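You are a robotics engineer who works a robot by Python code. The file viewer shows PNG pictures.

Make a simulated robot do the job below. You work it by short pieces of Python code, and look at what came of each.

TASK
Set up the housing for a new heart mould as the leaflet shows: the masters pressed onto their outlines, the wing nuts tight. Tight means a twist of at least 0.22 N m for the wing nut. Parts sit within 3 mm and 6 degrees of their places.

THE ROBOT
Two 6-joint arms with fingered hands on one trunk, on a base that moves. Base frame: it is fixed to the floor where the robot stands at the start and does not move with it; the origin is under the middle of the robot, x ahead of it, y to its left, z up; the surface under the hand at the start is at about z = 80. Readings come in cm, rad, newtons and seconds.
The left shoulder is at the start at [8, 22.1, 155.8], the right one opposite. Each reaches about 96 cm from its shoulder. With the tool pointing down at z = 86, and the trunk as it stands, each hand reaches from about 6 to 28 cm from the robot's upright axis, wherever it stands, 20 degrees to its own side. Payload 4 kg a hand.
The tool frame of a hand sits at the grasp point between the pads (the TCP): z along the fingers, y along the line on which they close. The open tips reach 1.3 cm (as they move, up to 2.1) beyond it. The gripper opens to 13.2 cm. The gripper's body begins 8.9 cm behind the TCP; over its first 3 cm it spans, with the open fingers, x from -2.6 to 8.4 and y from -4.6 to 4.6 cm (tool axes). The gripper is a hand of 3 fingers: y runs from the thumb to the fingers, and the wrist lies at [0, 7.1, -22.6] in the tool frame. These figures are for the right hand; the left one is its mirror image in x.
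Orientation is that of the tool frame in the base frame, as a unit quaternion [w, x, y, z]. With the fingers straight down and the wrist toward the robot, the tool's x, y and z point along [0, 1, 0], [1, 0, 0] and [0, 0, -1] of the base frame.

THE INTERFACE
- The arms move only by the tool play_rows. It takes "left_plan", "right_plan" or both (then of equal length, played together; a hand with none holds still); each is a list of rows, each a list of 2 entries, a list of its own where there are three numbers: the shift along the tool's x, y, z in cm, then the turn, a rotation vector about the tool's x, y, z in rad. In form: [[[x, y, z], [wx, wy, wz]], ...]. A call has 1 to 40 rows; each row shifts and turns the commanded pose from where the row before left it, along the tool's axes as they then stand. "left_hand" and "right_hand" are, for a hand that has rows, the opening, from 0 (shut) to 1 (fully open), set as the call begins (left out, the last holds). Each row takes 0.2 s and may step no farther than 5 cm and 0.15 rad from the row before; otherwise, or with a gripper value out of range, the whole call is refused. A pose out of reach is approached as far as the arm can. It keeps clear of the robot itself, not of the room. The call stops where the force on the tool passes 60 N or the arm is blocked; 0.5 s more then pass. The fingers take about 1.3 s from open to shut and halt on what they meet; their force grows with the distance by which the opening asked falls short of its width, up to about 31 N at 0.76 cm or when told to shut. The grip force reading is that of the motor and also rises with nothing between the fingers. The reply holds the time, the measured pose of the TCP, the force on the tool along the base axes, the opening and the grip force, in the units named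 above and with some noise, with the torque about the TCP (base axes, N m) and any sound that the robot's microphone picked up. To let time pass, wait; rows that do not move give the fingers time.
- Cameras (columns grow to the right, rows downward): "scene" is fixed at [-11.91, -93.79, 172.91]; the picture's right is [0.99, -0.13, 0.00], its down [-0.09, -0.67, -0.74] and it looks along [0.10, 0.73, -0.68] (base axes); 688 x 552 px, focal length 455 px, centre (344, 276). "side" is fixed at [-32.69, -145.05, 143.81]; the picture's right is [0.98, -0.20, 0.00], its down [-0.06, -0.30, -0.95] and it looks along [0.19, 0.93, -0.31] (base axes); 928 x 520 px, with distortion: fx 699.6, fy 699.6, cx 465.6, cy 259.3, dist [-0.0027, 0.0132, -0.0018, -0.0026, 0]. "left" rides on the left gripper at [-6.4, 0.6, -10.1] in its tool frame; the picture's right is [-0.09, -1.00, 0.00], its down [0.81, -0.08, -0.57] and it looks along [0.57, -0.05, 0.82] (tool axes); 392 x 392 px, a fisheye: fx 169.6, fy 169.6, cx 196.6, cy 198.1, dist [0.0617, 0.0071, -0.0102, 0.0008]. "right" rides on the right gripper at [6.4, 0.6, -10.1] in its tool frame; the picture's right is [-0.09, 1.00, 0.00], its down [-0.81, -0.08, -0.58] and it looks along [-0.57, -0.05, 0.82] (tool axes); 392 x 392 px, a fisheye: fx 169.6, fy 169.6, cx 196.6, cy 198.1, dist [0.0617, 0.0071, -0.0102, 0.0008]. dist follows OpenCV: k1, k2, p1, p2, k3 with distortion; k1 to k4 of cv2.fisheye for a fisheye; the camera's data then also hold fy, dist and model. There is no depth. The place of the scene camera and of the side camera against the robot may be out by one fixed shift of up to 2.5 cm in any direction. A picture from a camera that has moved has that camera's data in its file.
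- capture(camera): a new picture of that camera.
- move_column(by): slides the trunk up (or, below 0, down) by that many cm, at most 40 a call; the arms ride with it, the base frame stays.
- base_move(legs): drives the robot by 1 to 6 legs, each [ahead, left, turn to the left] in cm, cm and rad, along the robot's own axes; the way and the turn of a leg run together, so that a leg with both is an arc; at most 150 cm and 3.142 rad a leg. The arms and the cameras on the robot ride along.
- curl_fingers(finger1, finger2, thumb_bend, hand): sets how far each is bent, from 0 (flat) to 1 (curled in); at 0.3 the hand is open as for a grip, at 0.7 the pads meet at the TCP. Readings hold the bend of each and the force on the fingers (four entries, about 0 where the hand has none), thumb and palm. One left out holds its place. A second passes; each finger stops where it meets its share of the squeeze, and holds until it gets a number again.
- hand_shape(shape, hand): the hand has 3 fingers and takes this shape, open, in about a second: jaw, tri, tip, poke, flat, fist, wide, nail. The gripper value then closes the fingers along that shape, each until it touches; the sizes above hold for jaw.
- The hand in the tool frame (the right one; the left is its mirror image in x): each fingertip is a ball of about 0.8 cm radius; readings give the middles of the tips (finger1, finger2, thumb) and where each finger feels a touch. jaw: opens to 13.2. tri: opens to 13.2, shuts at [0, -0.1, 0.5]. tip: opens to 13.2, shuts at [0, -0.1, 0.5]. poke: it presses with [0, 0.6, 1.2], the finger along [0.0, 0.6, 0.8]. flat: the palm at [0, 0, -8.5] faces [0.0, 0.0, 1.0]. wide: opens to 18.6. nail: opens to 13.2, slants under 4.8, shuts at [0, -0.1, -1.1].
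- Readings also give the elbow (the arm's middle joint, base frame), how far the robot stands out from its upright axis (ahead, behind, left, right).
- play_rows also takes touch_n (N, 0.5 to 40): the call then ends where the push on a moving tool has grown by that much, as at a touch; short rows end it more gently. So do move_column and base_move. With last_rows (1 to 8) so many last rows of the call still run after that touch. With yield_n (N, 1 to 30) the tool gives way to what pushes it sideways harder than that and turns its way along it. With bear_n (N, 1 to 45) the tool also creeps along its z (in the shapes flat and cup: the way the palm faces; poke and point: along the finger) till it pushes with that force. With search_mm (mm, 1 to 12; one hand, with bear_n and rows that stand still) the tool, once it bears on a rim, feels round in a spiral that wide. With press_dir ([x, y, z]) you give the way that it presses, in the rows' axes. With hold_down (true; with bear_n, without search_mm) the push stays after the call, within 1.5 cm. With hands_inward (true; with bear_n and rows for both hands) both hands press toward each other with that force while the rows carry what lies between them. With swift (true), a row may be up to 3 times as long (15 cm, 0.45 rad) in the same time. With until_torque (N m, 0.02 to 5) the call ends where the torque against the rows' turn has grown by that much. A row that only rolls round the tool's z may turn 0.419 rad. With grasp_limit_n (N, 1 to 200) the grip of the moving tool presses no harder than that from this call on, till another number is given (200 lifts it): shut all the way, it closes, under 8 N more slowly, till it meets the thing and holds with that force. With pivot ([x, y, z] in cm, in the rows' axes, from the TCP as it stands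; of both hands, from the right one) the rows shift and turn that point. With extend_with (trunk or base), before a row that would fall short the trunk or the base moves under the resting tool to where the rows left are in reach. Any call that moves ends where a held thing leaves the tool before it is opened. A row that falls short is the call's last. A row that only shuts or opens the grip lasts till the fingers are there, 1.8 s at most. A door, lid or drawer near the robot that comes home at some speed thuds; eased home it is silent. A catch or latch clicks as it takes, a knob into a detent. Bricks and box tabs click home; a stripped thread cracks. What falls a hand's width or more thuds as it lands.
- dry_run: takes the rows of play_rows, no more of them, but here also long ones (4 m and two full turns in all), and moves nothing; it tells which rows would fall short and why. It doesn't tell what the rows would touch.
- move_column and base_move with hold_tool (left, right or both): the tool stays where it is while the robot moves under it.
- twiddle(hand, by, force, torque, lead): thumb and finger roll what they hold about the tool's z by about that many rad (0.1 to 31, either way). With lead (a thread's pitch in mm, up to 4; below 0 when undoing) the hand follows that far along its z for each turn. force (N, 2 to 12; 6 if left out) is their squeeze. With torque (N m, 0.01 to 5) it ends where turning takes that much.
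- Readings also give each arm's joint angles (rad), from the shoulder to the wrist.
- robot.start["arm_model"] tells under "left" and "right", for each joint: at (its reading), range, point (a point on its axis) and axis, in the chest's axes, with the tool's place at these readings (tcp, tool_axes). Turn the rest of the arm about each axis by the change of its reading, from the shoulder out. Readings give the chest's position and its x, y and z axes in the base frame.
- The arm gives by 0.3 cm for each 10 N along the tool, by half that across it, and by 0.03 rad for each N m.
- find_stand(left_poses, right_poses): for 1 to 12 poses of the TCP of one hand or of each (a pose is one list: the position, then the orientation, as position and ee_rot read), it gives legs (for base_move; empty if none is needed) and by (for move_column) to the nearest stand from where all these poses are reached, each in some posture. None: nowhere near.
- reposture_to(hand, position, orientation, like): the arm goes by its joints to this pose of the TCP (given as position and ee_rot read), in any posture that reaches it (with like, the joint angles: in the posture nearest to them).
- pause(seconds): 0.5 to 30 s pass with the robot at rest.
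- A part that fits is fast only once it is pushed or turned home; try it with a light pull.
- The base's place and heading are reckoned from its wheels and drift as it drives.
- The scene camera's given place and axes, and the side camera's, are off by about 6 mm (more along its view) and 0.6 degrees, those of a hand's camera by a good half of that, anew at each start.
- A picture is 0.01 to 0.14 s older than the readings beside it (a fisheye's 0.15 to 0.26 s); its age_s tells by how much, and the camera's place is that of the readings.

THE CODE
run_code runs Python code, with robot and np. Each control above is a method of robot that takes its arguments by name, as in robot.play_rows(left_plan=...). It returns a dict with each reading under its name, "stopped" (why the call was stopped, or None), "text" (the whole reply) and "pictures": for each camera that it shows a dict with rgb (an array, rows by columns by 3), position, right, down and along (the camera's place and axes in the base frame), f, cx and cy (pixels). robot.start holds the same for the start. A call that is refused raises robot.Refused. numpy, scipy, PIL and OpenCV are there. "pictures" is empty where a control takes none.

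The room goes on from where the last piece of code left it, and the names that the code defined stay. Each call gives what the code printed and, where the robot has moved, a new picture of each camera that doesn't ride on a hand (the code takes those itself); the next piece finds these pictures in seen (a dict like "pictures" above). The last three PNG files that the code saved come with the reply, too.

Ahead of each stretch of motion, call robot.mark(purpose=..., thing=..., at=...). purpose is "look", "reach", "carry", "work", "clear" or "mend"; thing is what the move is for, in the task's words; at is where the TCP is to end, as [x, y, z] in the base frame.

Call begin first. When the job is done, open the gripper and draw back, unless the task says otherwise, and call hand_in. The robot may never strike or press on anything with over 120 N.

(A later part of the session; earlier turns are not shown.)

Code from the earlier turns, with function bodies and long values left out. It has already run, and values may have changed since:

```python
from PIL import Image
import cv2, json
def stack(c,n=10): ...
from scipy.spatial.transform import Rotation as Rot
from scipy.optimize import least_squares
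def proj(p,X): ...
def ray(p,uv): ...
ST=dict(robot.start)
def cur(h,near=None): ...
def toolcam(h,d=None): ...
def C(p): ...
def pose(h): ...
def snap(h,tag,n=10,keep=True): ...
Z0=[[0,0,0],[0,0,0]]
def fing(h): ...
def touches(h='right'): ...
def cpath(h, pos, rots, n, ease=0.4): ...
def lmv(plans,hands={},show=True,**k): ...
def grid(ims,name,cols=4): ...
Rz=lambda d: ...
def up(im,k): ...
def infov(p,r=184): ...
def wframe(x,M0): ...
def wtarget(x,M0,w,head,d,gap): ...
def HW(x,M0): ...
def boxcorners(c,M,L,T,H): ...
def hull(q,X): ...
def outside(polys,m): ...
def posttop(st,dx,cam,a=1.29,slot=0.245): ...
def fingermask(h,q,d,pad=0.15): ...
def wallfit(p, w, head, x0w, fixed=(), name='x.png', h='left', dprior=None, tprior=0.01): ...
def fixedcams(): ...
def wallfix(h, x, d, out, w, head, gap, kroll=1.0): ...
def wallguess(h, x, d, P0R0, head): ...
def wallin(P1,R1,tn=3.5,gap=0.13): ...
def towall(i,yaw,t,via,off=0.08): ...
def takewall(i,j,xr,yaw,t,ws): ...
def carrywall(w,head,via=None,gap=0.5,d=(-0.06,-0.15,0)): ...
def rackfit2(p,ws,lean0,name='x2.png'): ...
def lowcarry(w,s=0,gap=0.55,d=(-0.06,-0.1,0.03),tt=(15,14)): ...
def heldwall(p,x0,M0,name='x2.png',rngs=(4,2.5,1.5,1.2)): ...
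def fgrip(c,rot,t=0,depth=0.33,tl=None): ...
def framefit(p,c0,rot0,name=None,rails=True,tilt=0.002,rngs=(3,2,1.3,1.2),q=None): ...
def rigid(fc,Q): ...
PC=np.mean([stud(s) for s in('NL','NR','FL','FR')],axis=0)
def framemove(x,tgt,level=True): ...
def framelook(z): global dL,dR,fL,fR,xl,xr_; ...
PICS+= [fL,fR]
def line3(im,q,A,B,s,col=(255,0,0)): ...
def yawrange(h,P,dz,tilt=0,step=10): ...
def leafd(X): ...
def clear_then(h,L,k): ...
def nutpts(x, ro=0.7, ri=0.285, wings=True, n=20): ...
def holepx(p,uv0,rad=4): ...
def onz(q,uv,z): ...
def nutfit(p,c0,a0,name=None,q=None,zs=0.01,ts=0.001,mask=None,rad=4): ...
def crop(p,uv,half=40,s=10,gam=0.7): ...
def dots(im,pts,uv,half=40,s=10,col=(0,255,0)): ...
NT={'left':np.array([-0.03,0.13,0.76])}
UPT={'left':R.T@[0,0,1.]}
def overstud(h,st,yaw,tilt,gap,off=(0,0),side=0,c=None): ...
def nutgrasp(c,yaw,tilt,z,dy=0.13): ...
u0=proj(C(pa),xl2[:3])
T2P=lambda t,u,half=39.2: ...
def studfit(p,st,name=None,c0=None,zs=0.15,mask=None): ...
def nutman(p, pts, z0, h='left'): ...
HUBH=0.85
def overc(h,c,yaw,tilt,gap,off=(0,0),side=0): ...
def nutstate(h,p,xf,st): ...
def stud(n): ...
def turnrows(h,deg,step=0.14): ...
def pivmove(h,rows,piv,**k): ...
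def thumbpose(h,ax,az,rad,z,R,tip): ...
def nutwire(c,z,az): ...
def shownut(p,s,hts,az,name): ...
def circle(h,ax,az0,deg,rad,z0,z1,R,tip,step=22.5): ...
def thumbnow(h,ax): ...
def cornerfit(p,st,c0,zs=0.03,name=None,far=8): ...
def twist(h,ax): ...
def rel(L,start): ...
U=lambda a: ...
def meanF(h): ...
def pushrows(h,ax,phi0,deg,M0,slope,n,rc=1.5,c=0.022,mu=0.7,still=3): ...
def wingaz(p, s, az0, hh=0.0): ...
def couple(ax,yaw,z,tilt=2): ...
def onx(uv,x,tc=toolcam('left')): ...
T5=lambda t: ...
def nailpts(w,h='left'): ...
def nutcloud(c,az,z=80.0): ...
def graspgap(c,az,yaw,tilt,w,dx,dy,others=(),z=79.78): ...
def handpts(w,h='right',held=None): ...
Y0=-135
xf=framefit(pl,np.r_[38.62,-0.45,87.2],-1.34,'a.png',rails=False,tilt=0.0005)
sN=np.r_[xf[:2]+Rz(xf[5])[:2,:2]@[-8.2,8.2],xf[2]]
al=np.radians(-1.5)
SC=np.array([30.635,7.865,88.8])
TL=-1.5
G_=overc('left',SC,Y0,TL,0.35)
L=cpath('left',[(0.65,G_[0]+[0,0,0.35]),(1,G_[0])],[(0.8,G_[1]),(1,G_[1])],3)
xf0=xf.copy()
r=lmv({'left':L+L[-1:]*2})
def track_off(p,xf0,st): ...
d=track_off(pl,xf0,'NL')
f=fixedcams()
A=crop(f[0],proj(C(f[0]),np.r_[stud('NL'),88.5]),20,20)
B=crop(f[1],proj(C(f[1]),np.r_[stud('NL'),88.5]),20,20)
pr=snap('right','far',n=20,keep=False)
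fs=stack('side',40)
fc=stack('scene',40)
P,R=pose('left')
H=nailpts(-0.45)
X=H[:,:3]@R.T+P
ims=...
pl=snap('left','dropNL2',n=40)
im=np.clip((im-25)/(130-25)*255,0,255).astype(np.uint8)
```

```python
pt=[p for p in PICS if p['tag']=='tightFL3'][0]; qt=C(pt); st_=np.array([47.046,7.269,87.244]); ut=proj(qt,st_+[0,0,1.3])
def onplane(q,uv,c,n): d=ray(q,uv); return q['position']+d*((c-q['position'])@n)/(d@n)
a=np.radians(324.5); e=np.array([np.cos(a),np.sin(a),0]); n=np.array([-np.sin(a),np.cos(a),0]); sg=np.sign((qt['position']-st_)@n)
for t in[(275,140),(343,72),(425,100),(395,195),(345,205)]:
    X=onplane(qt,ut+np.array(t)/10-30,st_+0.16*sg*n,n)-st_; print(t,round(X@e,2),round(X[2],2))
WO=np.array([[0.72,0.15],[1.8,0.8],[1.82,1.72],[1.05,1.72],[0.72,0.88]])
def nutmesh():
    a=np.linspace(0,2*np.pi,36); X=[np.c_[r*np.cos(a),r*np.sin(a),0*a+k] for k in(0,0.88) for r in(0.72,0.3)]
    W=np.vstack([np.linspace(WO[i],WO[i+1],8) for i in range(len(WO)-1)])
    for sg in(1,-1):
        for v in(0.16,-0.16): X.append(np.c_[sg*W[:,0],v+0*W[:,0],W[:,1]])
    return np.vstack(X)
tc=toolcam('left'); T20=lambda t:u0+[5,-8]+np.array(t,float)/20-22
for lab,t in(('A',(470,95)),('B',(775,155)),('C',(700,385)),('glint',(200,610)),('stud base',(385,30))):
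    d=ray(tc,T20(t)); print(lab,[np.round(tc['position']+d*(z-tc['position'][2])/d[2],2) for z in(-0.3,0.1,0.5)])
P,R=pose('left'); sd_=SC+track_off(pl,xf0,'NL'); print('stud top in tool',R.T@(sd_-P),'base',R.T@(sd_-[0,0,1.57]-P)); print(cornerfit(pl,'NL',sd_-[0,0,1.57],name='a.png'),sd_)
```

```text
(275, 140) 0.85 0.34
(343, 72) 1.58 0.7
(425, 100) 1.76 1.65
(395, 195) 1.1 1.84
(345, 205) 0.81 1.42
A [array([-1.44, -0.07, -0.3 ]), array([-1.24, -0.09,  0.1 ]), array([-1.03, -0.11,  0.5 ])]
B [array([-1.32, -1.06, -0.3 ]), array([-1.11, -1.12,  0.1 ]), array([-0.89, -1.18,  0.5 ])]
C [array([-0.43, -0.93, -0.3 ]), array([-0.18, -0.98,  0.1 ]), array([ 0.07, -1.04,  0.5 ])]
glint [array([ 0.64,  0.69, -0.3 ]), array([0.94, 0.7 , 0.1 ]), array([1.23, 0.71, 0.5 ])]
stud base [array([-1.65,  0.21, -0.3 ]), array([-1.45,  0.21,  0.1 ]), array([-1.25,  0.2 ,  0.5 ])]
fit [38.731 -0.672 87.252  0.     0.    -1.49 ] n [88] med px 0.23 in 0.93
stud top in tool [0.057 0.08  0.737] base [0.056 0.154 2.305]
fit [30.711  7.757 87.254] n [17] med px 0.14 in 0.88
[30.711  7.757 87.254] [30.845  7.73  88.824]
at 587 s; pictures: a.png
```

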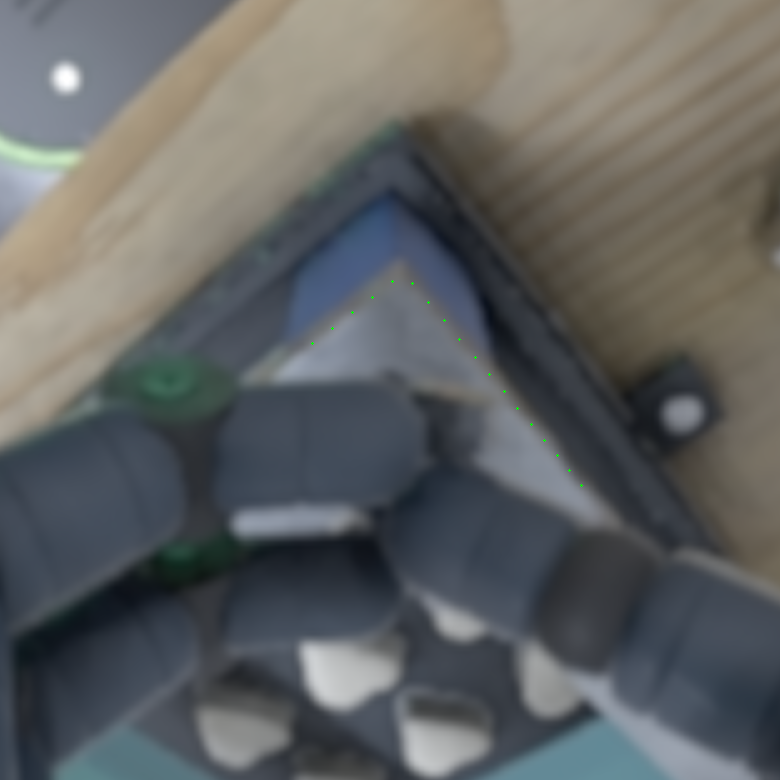

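```python
P,R=pose('left'); robot.mark(purpose='mend',thing='wing nut',at=[float(P[0]),float(P[1]),88.7])
DN=R.T@[0,0,-1.]
r=lmv({'left':[[(DN*0.14).tolist(),[0,0,0]]]*2+[Z0]*2}); fing('left')
pm=snap('left','mend1',n=16); Image.fromarray(np.hstack([crop(pl,u0+[0,-5],30,12,gam=0.6),crop(pm,u0+[0,-5],30,12,gam=0.6)])).save('a.png')
```

```text
t=588.4 stopped=None
 left [  30.835    7.778   89.453 -134.799   -2.892    0.087] F=[0.3 2.9 8.7] T=[ 0.04  0.01 -0.01] w=0.00 gf=5.1
 ff [2.4, 2.9, 0.0, 0.1, 7.4, 0.1] tips [[-1.27, 0.48, -1.27], [1.13, 0.48, -1.19], [-0.02, -0.6, -1.35]] ['left_touch: [[-1.32, -0.09, -0.52], [0.94, -0.17, -0.56], [-0.35, -0.23, -0.5]]'] []
at 588 s; pictures: scene, side, a.png
```

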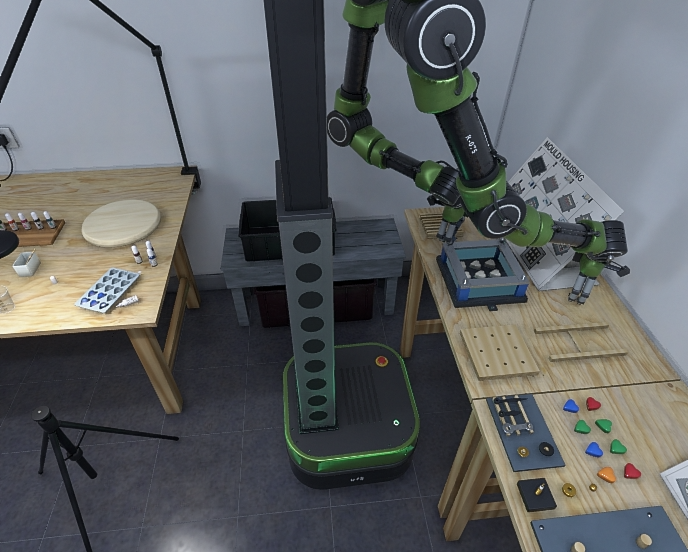

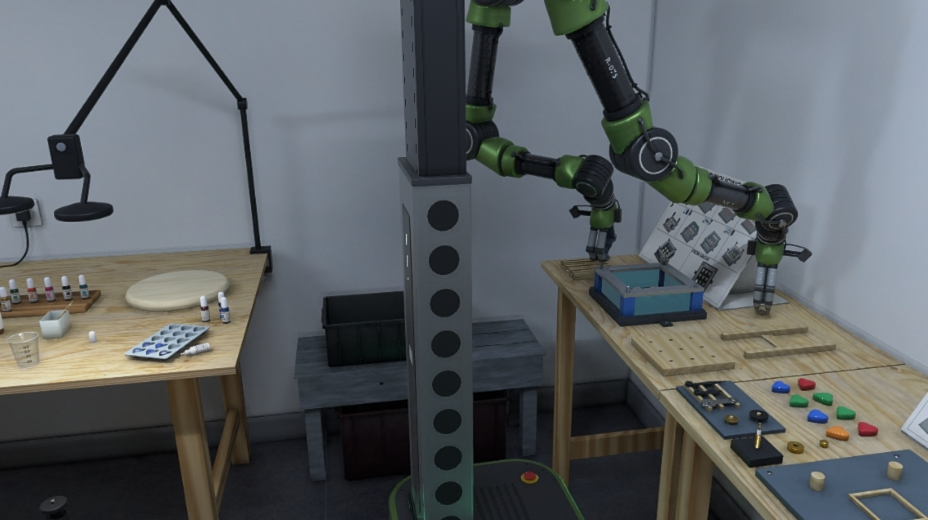

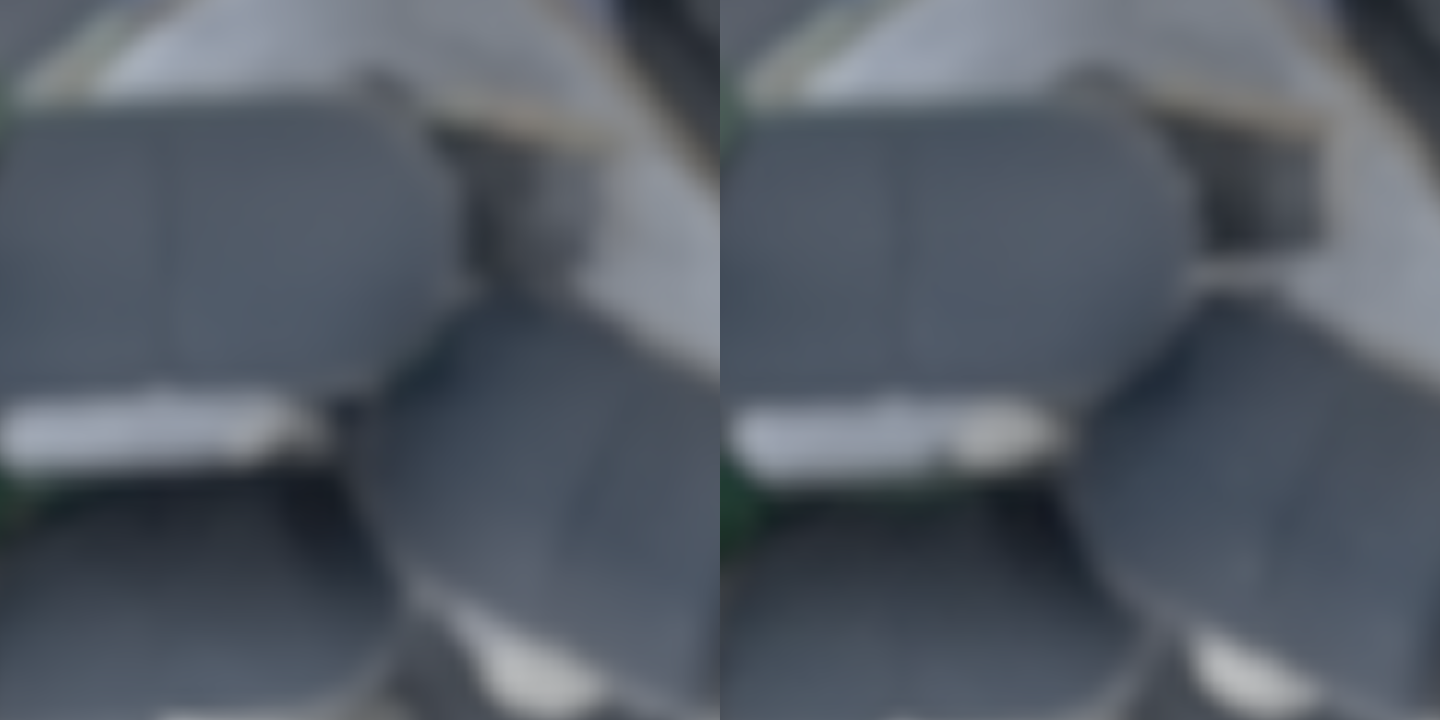

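```python
T12=lambda t:u0+[0,-5]+np.array(t,float)/12-30
def hubd(X):
    q=np.c_[np.hypot(X[:,0],X[:,1])-0.72,np.abs(X[:,2]-0.44)-0.44]; return np.linalg.norm(np.maximum(q,0),axis=1)+np.minimum(q.max(1),0)
P,R=pose('left'); sdn=cornerfit(pm,'NL',np.array([30.75,7.75,87.25])); ST_=R.T@(sdn+[0,0,1.57]-P); print('stud top',ST_)
a=np.linspace(0,6.28,16); SP=np.vstack([np.c_[rr*np.cos(a),rr*np.sin(a),0*a+zz] for rr,zz in((0,0),(0.1,0),(0.19,0),(0.3,0.11),(0.3,0.4))])+ST_
TCH=np.array(touches('left'))
def nutR(x): return Rot.from_rotvec([np.radians(-x[3]),0,0]).as_matrix()@Rot.from_rotvec([0,np.radians(x[4]),0]).as_matrix()@Rot.from_rotvec([0,0,np.radians(x[5])]).as_matrix()@np.diag([1,-1,-1.])
def fres(x):
    M=nutR(x); W=lambda X:np.array(X)@M.T+x[:3]; N=lambda X:(np.array(X)-x[:3])@M
    uv=proj(tc,W([[-1.8,-0.16,1.72],[-1.05,-0.16,1.74],[-1.72,-0.16,0.75]])); l=T12((430,103)); dl=T12((605,148))-l; nl=np.array([-dl[1],dl[0]])/np.linalg.norm(dl)
    return np.r_[(uv[0]-T12((605,148)))/0.8,(uv[1]-T12((600,250)))/0.8,(uv[2]-l)@nl/0.8,(N(TCH[:2])[:,1]+0.14)/0.09,hubd(N(TCH[2:]))/0.09,hubd(N(SP)).min()/0.07,x[0]/0.25]
sols=[]
for r0 in(45,70,90,110):
    s_=least_squares(fres,[0,0.6,0.2,r0,0,0]); sols.append(s_); print(s_.x.round(2),round(s_.cost,2),s_.fun.round(1))
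xn=min(sols,key=lambda s_:s_.cost).x; M=nutR(xn); J=min(sols,key=lambda s_:s_.cost).jac; print('sd',np.sqrt(np.diag(np.linalg.inv(J.T@J))).round(2)); print('touch in nut',((TCH-xn[:3])@M).round(2),'stud',((ST_-xn[:3])@M).round(2),'COM',xn[:3]+M@[0,0,0.7])
im=dots(crop(pm,u0+[0,-5],30,12,gam=0.6),proj(tc,nutmesh()@M.T+xn[:3]),u0+[0,-5],30,12)
def sideview(xn,tips,ST_,extra=()):
    im=np.full((720,720,3),255,np.uint8); f=lambda X:(int(360-X[1]*150),int(380+X[2]*150)); M=nutR(xn)
    for X in nutmesh()@M.T+xn[:3]: cv2.circle(im,f(X),1,(0,120,0),-1)
    for t in tips: cv2.circle(im,f(t),120,(0,0,255),1)
    cv2.rectangle(im,f(ST_+[0,0.3,0]),f(ST_+[0,-0.3,1.57]),(0,0,0),1)
    for t in extra: cv2.circle(im,f(t),4,(255,0,0),-1)
    return im
Image.fromarray(np.hstack([im,sideview(xn,np.array(ST['left_fingertips']),ST_,TCH)])).save('a.png')
```

```text
fit [30.673  7.812 87.25 ] n [19] med px 0.36 in 0.74
stud top [-0.14   0.122  0.628]
[ 0.08  0.52 -0.04 64.    1.81 -2.08] 2.44 [ 0.2 -1.3 -0.3  1.5 -0.2  0.2 -0.7  0.1  0.3  0.3]
[ 0.08  0.52 -0.04 64.    1.81 -2.08] 2.44 [ 0.2 -1.3 -0.3  1.5 -0.2  0.2 -0.7  0.1  0.3  0.3]
[ 0.08  0.52 -0.04 64.    1.81 -2.08] 2.44 [ 0.2 -1.3 -0.3  1.5 -0.2  0.2 -0.7  0.1  0.3  0.3]
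[ 0.08  0.52 -0.04 64.    1.81 -2.08] 2.44 [ 0.2 -1.3 -0.3  1.5 -0.2  0.2 -0.7  0.1  0.3  0.3]
sd [0.1  0.1  0.06 4.67 2.85 2.98]
touch in nut [[-1.38 -0.12  0.8 ]
 [ 0.88 -0.2   0.82]
 [-0.4  -0.07  0.89]] stud [-0.19  0.78  0.07] COM [ 0.057 -0.109 -0.342]
at 588 s; pictures: a.png
```

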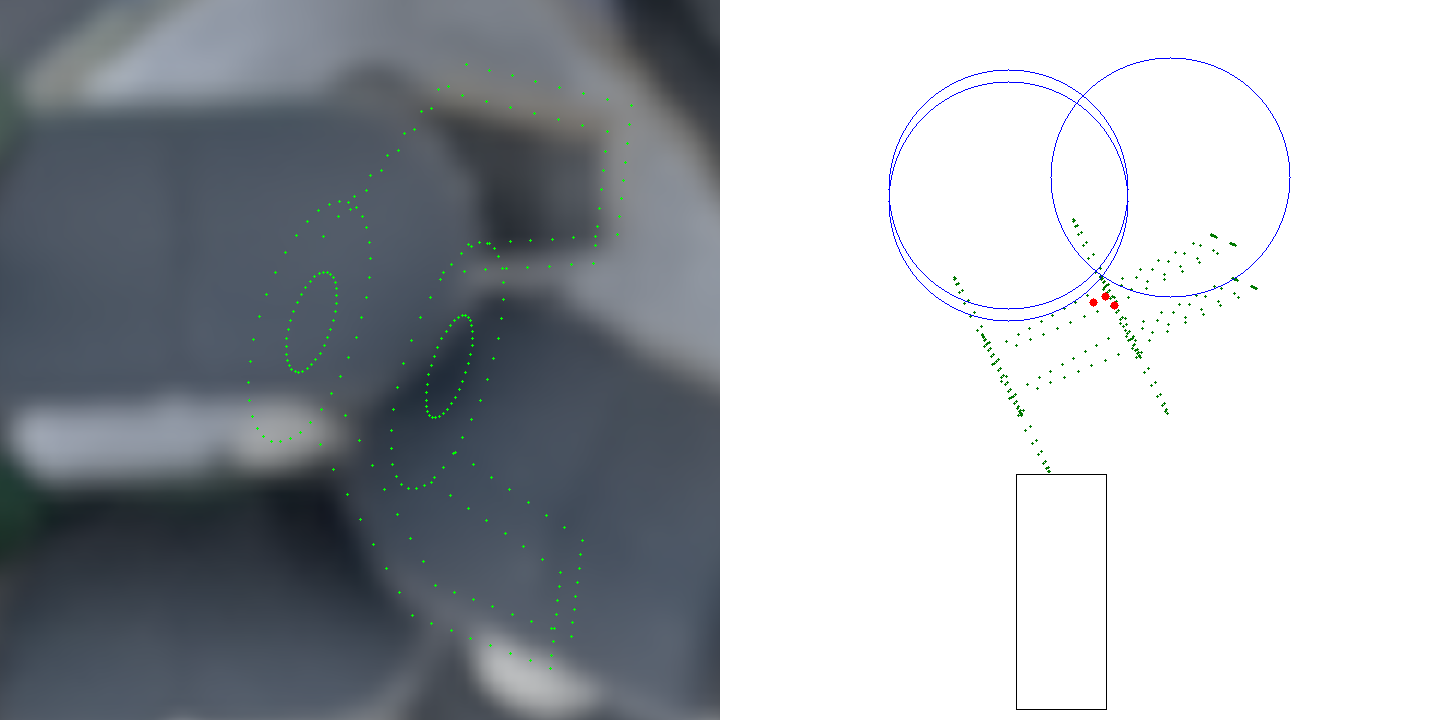

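```python
YH=R.T@np.r_[U(cur('left')[3]),0]
def step(dy,dz,n=2,still=1,dx=0): return [[((YH*dy+DN*dz+np.array([dx,0,0]))/n).tolist(),[0,0,0]]]*n+[Z0]*still
r=lmv({'left':step(0.35,-0.14,3,2)}); fing('left')
pm2=snap('left','mend2',n=12); Image.fromarray(np.hstack([crop(pm,u0+[0,-5],30,12,gam=0.6),crop(pm2,u0+[0,-5],30,12,gam=0.6)])).save('a.png')
```

```text
t=589.5 stopped=None
 left [  30.595    7.607   89.498 -134.785   -2.835    0.05 ] F=[-1.   1.2  4.7] T=[0.01 0.   0.01] w=0.00 gf=5.1
 ff [1.6, 2.2, 0.0, 0.0, 5.9, 0.1] tips [[-1.27, 0.48, -1.27], [1.13, 0.48, -1.19], [-0.02, -0.6, -1.35]] ['left_touch: [[-1.34, -0.01, -0.54], [0.75, -0.08, -0.59], [-0.47, -0.33, -0.43]]'] []
at 590 s; pictures: scene, side, a.png
```

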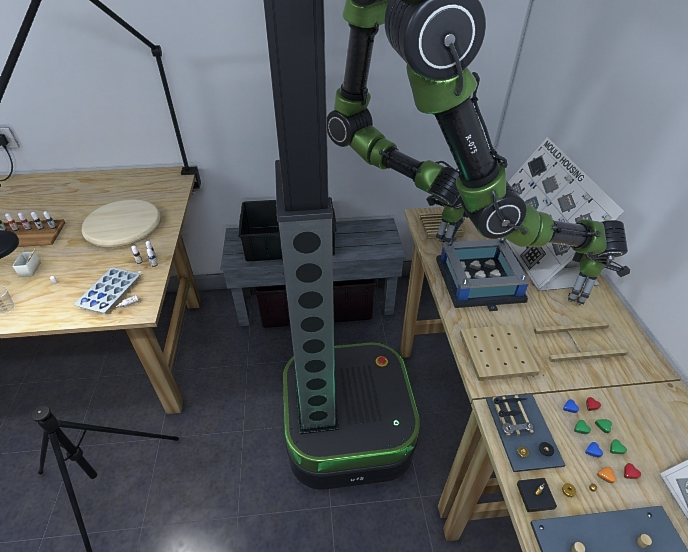

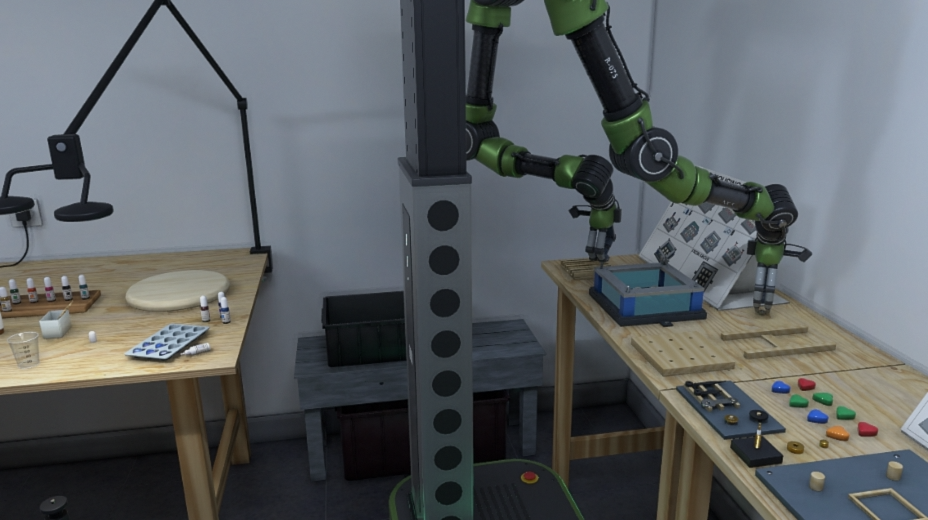

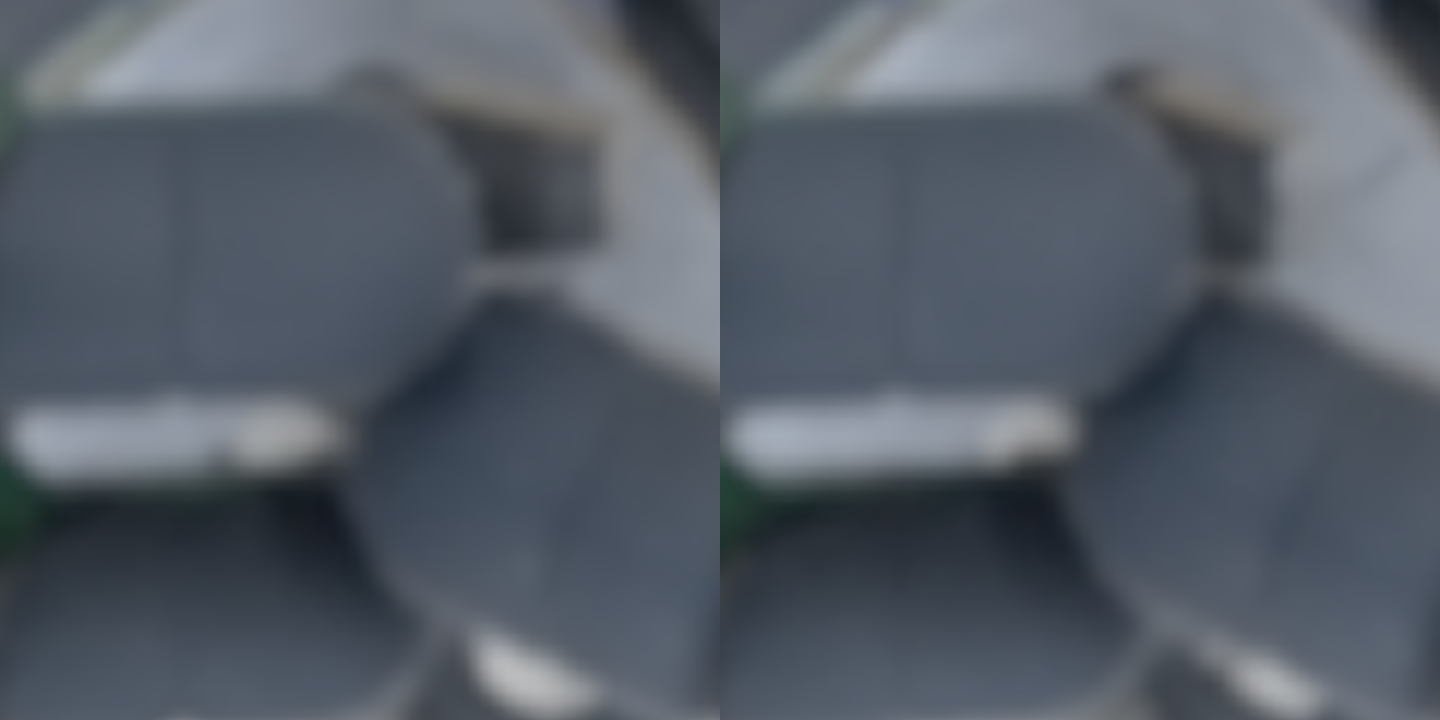

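```python
r=lmv({'left':step(0.28,-0.03,3,2)}); fing('left')
pm3=snap('left','mend3',n=12); Image.fromarray(np.hstack([crop(pm2,u0+[0,-5],30,12,gam=0.6),crop(pm3,u0+[0,-5],30,12,gam=0.6)])).save('a.png')
fs=stack('side',20); fs['tag']='side'; u=proj(C(fs),np.r_[30.8,7.8,89.3]); im=crop(fs,u,14,28,gam=1.0).astype(float); Image.fromarray(np.clip((im-im.min())/(im.max()-im.min())*255,0,255).astype(np.uint8)).save('b.png')
```

```text
t=590.6 stopped=None
 left [  30.304    7.389   89.339 -134.822   -2.819   -0.038] F=[-1.6 -0.4  3.2] T=[ 0.01 -0.02 -0.01] w=0.00 gf=5.7
 ff [1.8, 1.4, 0.0, 0.1, 3.8, 0.0] tips [[-1.2, 0.63, -1.11], [1.14, 0.64, -1.03], [-0.02, -0.56, -1.38]] ['left_touch: [[-1.36, 0.0, -0.62], [0.88, 0.09, -0.69], [-0.37, -0.24, -0.56]]'] []
at 591 s; pictures: scene, side, a.png, b.png
```

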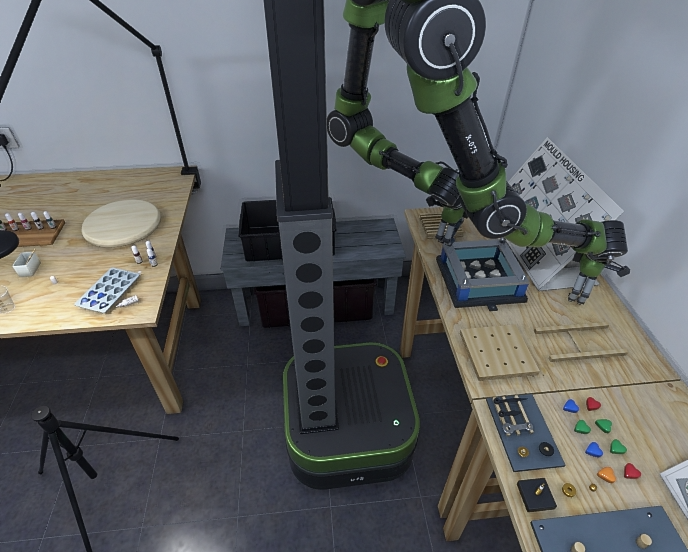

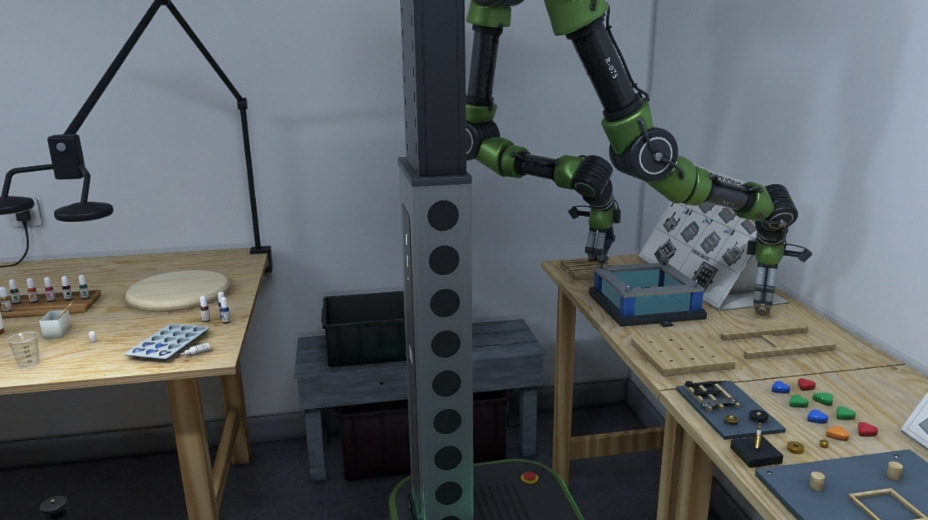

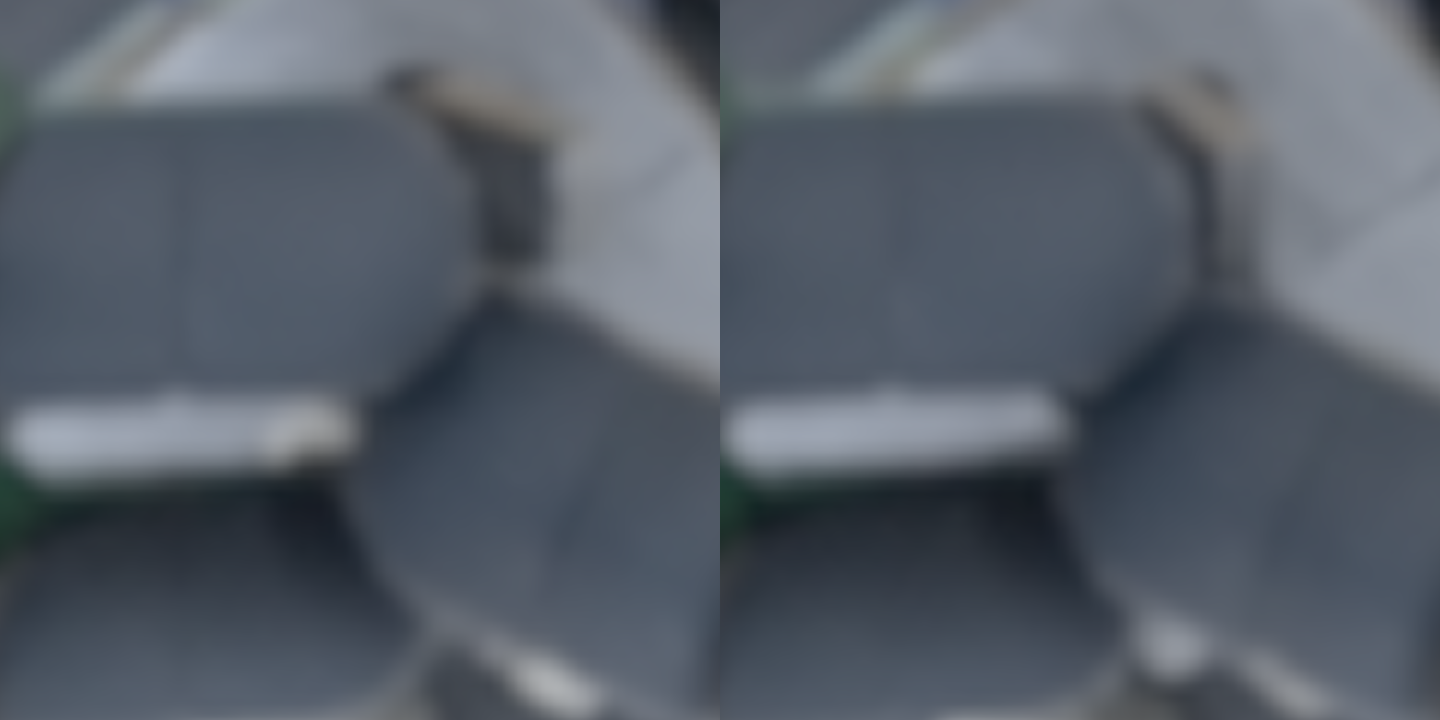

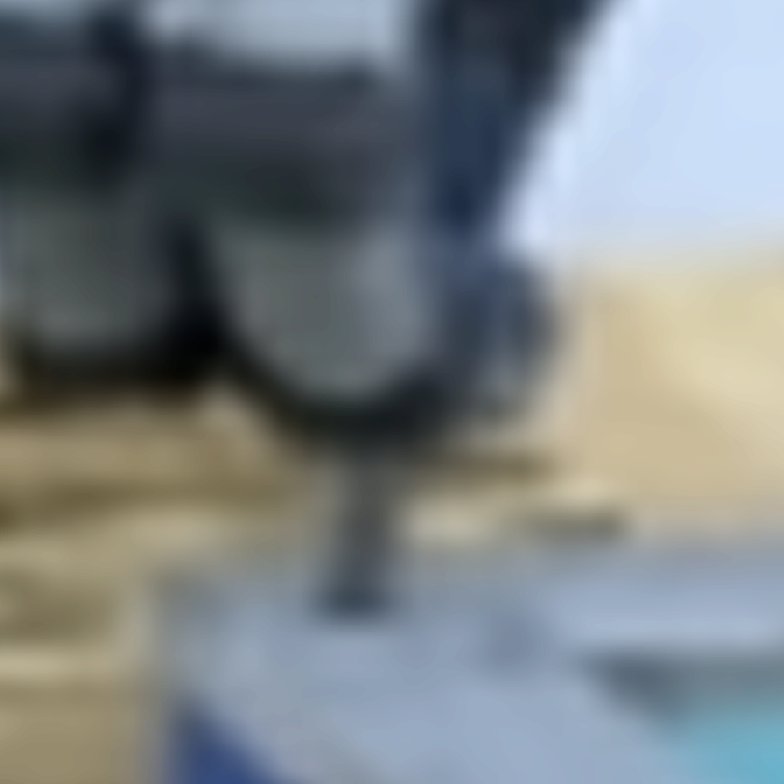

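```python
P,R=pose('left'); sdn=cornerfit(pm3,'NL',np.array([30.7,7.78,87.25])); xf_=framefit(pm3,np.r_[38.65,-0.62,87.25],-1.45,None,rails=False,tilt=0.0005); sf=np.r_[xf_[:2]+Rz(xf_[5])[:2,:2]@[-8.2,8.2],xf_[2]]; print(sdn,sf)
print('stud base px',onz(C(pm3),T12((478,100)),87.25))
ST_=R.T@((sdn+sf)/2+[0,0,1.57]-P); print('stud top',ST_)
SP=np.vstack([np.c_[rr*np.cos(a),rr*np.sin(a),0*a+zz] for rr,zz in((0,0),(0.1,0),(0.19,0),(0.3,0.11),(0.3,0.4))])+ST_
TCH=np.array(touches('left'))
def fres(x):
    M=nutR(x); W=lambda X:np.array(X)@M.T+x[:3]; N=lambda X:(np.array(X)-x[:3])@M
    uv=proj(tc,W([[-1.8,-0.16,1.72],[-1.05,-0.16,1.74],[-1.72,-0.16,0.75],[1.55,0,1.73]]))
    rim=np.c_[0.72*np.cos(np.linspace(0,6.28,90)),0.72*np.sin(np.linspace(0,6.28,90)),np.zeros(90)]; Wr=W(rim)-ST_; dr=np.maximum(np.hypot(Wr[:,0],Wr[:,1])-0.19,0)-Wr[:,2]
    return np.r_[(uv[0]-T12((492,160)))/[0.7,1.2],(uv[1]-T12((490,280)))/[0.7,1.5],(uv[2]-T12((420,105)))/1.2,(uv[3]-T12((445,645)))/[0.7,1.5],(N(TCH[:2])[:,1]+0.14)/0.09,hubd(N(TCH[2:]))/0.09,min(hubd(N(SP)).min(),dr.min())/0.07,x[0]/0.25]
s_=least_squares(fres,[0,0.1,0.3,28,0,0]); xn=s_.x; M=nutR(xn); print(xn.round(2),s_.cost,s_.fun.round(1)); J=s_.jac; print('sd',np.sqrt(np.diag(np.linalg.inv(J.T@J))).round(2)); print('touch in nut',((TCH-xn[:3])@M).round(2),'stud',((ST_-xn[:3])@M).round(2),'COM',xn[:3]+M@[0,0,0.7])
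im=dots(crop(pm3,u0+[0,-5],30,12,gam=0.6),proj(tc,nutmesh()@M.T+xn[:3]),u0+[0,-5],30,12)
Image.fromarray(np.hstack([im,sideview(xn,np.array(ST['left_fingertips']),ST_,TCH)])).save('a.png')
```

```text
fit [30.576  7.98  87.249] n [20] med px 0.18 in 0.85
fit [38.458 -0.62  87.137 -0.    -0.    -2.093] n [96] med px 0.3 in 0.82
[30.576  7.98  87.249] [30.563  7.874 87.137]
stud base px [30.443  8.007 87.25 ]
stud top [-0.191 -0.54   0.604]
[-0.07  0.3   0.27 24.82 -2.27  0.74] 4.544628646046661 [ 1.   0.3 -1.   1.  -0.4 -1.7  0.2  1.1  0.2 -0.7  1.   0.5 -0.3]
sd [0.11 0.1  0.06 3.77 2.58 1.45]
touch in nut [[-1.33 -0.12  0.88]
 [ 0.91 -0.21  1.  ]
 [-0.34  0.13  0.97]] stud [-0.14  0.9   0.05] COM [-0.039  0.002 -0.362]
at 591 s; pictures: a.png
```

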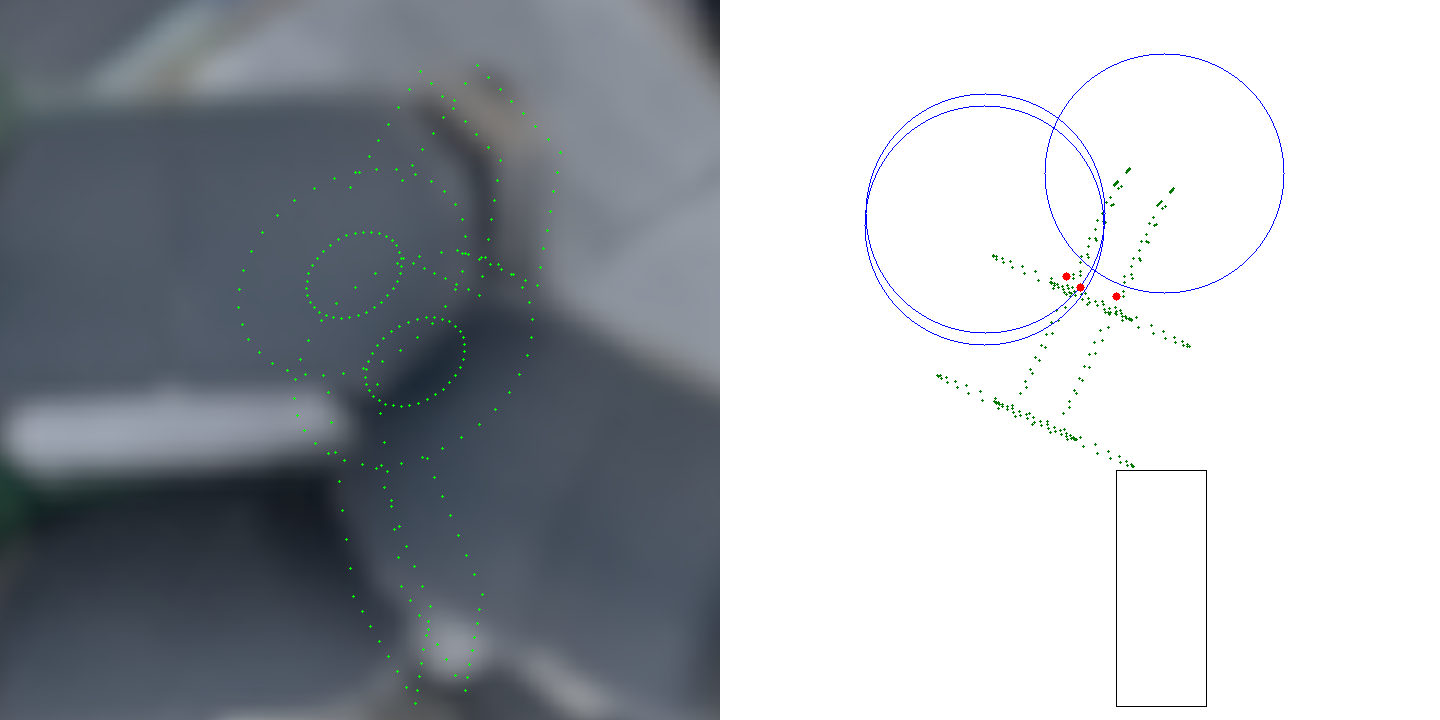

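```python
r=lmv({'left':step(-0.2,-0.05,2,0)+step(-0.12,-0.22,2,2)}); fing('left')
pm4=snap('left','mend4',n=10); Image.fromarray(np.hstack([crop(pm3,u0+[0,-5],30,12,gam=0.6),crop(pm4,u0+[0,-5],30,12,gam=0.6)])).save('a.png')
```

```text
t=592.4 stopped=None
 left [  30.518    7.599   89.664 -134.834   -2.748   -0.018] F=[-0.9 -0.8  0.8] T=[ 0.   -0.01  0.  ] w=0.00 gf=5.0
 ff [0.1, 0.0, 0.1, 0.0, 0.0, 0.1] tips [[-1.28, 0.51, -1.08], [1.15, 0.49, -1.13], [0.0, -0.37, -1.3]] [] []
at 592 s; pictures: scene, side, a.png
```

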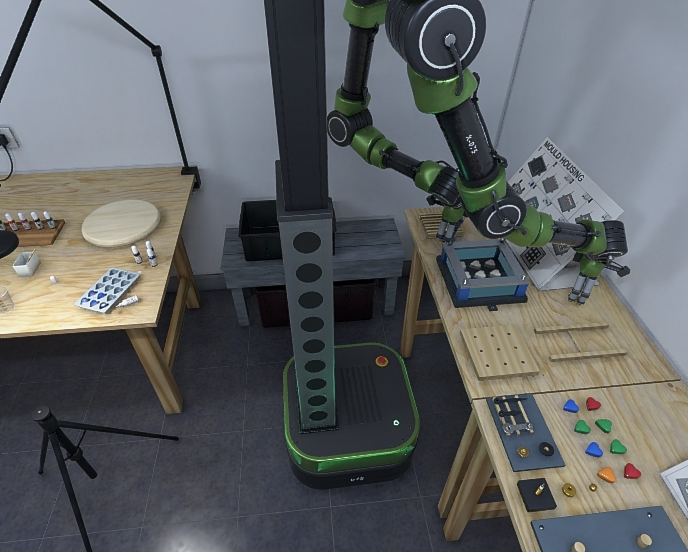

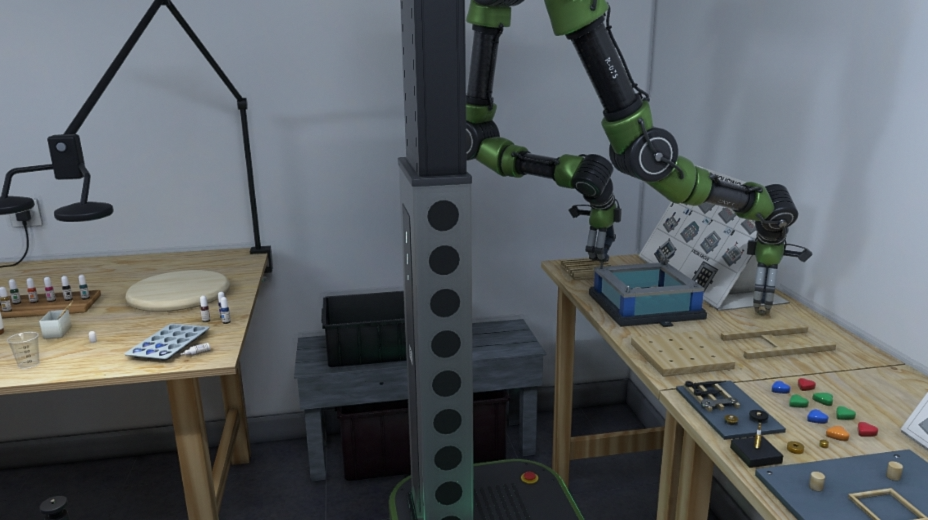

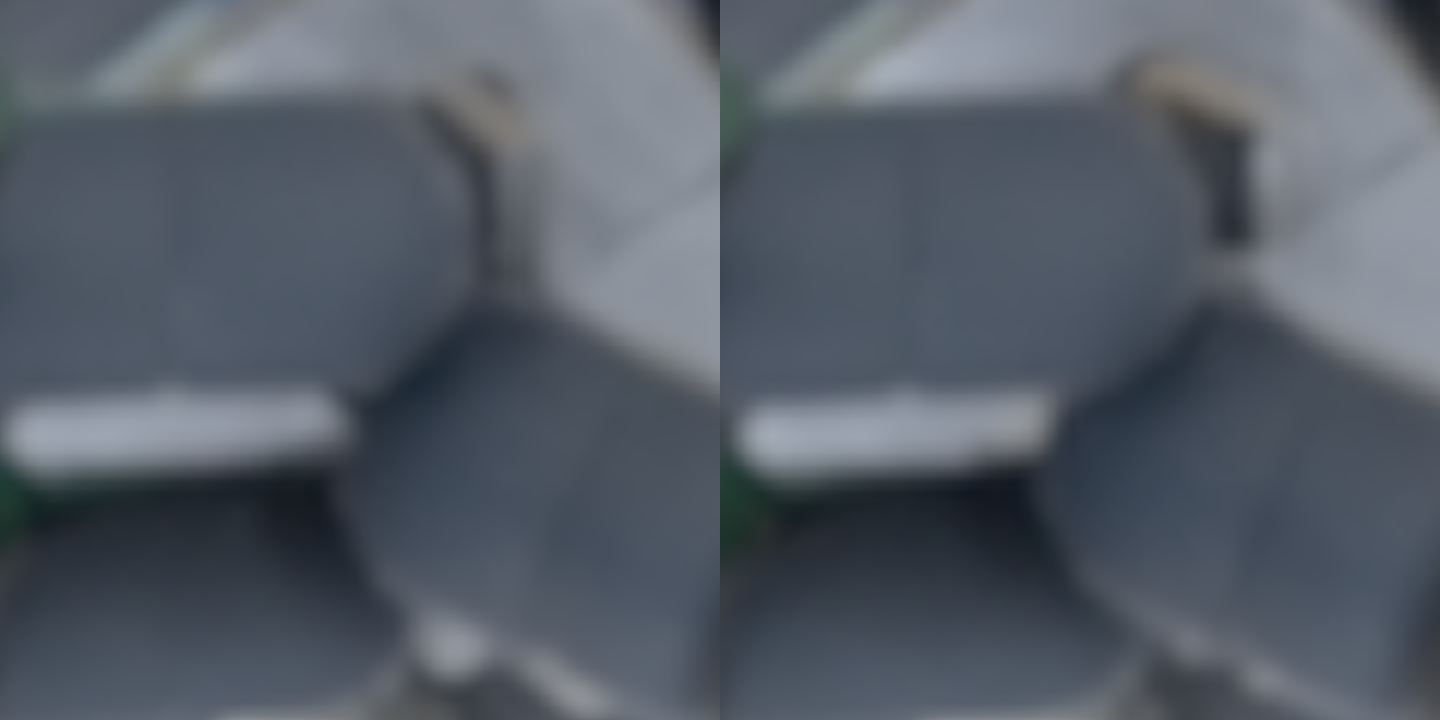

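```python
r=lmv({'left':[Z0]+step(0,0.2,1,2)},{'left':1.0/13.2}); fing('left')
pm5=snap('left','mend5',n=12); Image.fromarray(np.hstack([crop(pm4,u0+[0,-5],30,12,gam=0.6),crop(pm5,u0+[0,-5],30,12,gam=0.6)])).save('a.png')
```

```text
t=593.9 stopped=None
 left [  30.537    7.598   89.466 -134.826   -2.729    0.004] F=[-0.2  0.4 -0.4] T=[-0.01  0.    0.  ] w=0.98 gf=0.1
 ff [0.0, 0.1, 0.0, 0.0, 0.1, 0.1] tips [[-1.16, 1.29, -1.1], [1.2, 1.29, -1.13], [0.02, -1.47, -1.15]] [] []
at 594 s; pictures: scene, side, a.png
```

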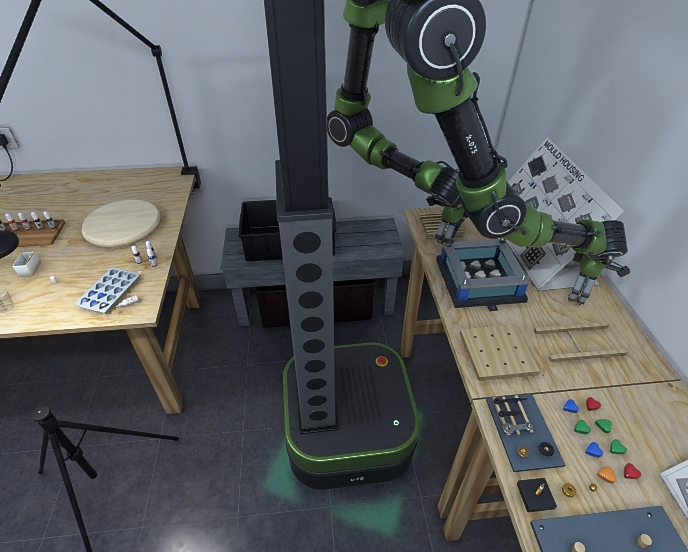

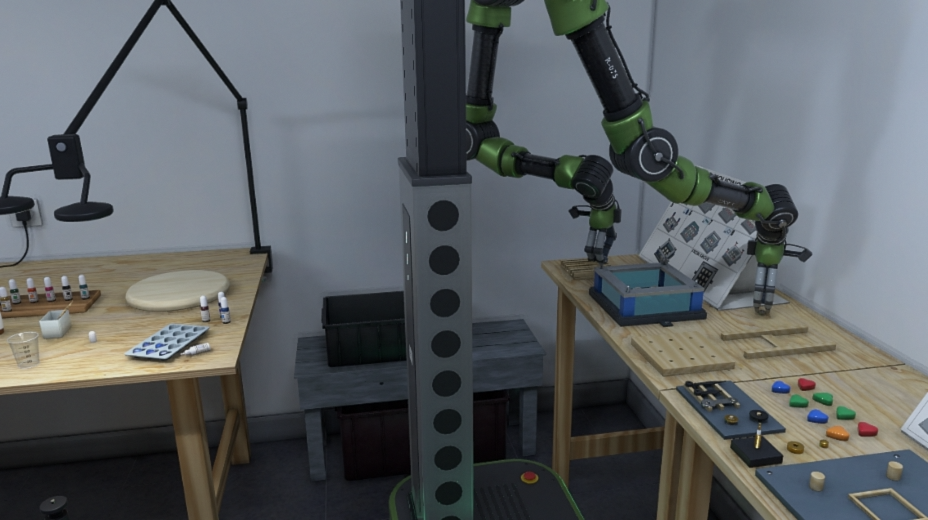

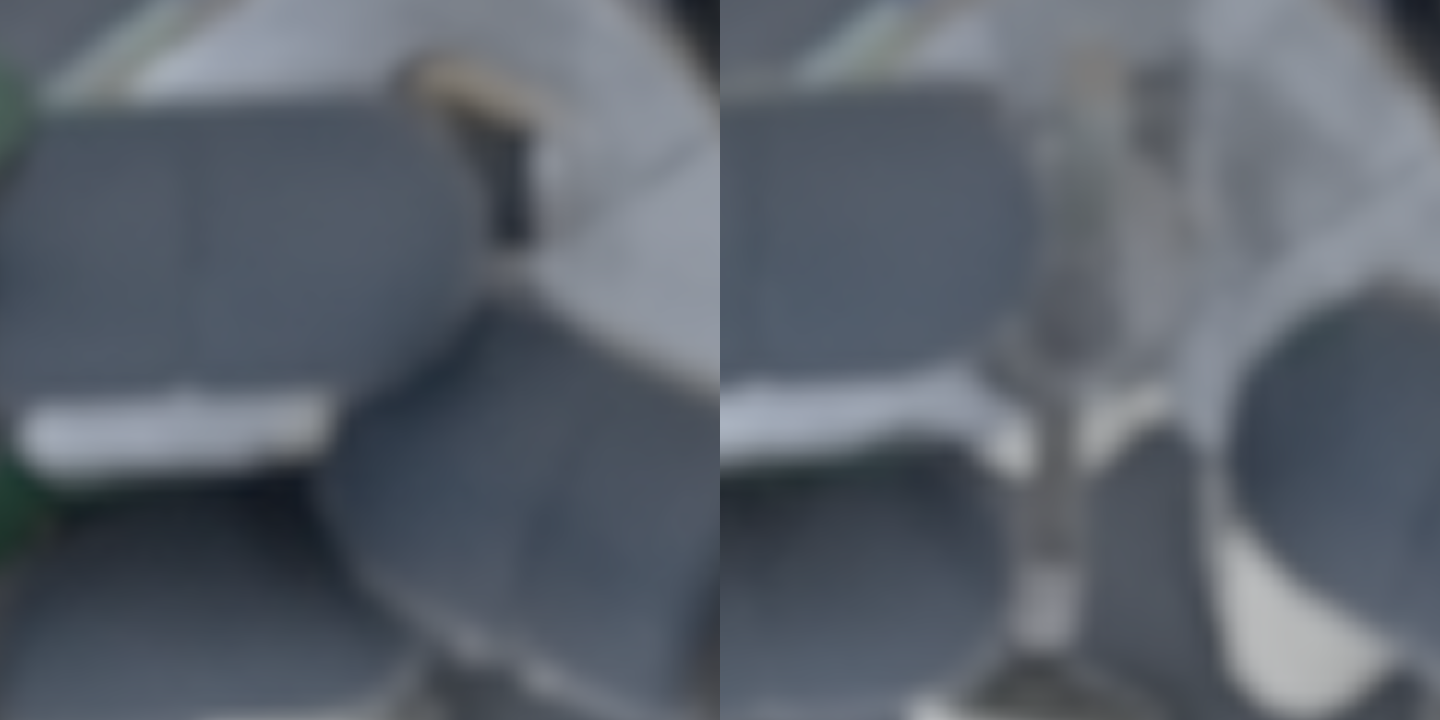

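```python
P,R=pose('left'); sdn=cornerfit(pm5,'NL',np.array([30.65,7.85,87.25])); ST_=R.T@(sdn+[0,0,1.57]-P); print('stud top',ST_)
SP=np.vstack([np.c_[rr*np.cos(a),rr*np.sin(a),0*a+zz] for rr,zz in((0,0),(0.1,0),(0.19,0),(0.3,0.11),(0.3,0.4))])+ST_; TP=np.array(ST['left_fingertips'])
def fres(x):
    M=nutR(x); W=lambda X:np.array(X)@M.T+x[:3]; N=lambda X:(np.array(X)-x[:3])@M
    uv=proj(tc,W([[0,0,0.88],[-1.42,0,1.72],[1.42,0,1.72]]))
    return np.r_[(uv[0]-T12((352,305)))/[0.6,0.8],(uv[1]-T12((365,190)))/[0.8,1.5],(uv[2]-T12((326,608)))/[0.5,0.7],(N(TP[:2])[:,1]+0.96)/0.1,(x[2]+0.72*np.sin(np.radians(x[3]))-ST_[2])/0.08,x[4]/3]
s_=least_squares(fres,[0,0.5,0.5,8,0,0]); xn=s_.x; M=nutR(xn); print(xn.round(2),s_.cost,s_.fun.round(1)); print('stud',((ST_-xn[:3])@M).round(2))
im=dots(crop(pm5,u0+[0,-5],30,12,gam=0.6),proj(tc,nutmesh()@M.T+xn[:3]),u0+[0,-5],30,12)
Image.fromarray(np.hstack([im,sideview(xn,TP,ST_)])).save('a.png')
```

```text
fit [30.686  7.964 87.248] n [19] med px 0.34 in 0.68
stud top [-0.153 -0.333  0.664]
[-0.13  0.29  0.66 -0.72 -1.36  0.58] 1.3351203430156415 [-0.1  1.1 -0.1 -0.8  0.  -0.6 -0.3 -0.1 -0.1 -0.5]
stud [-0.03  0.62 -0.01]
at 594 s; pictures: a.png
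```

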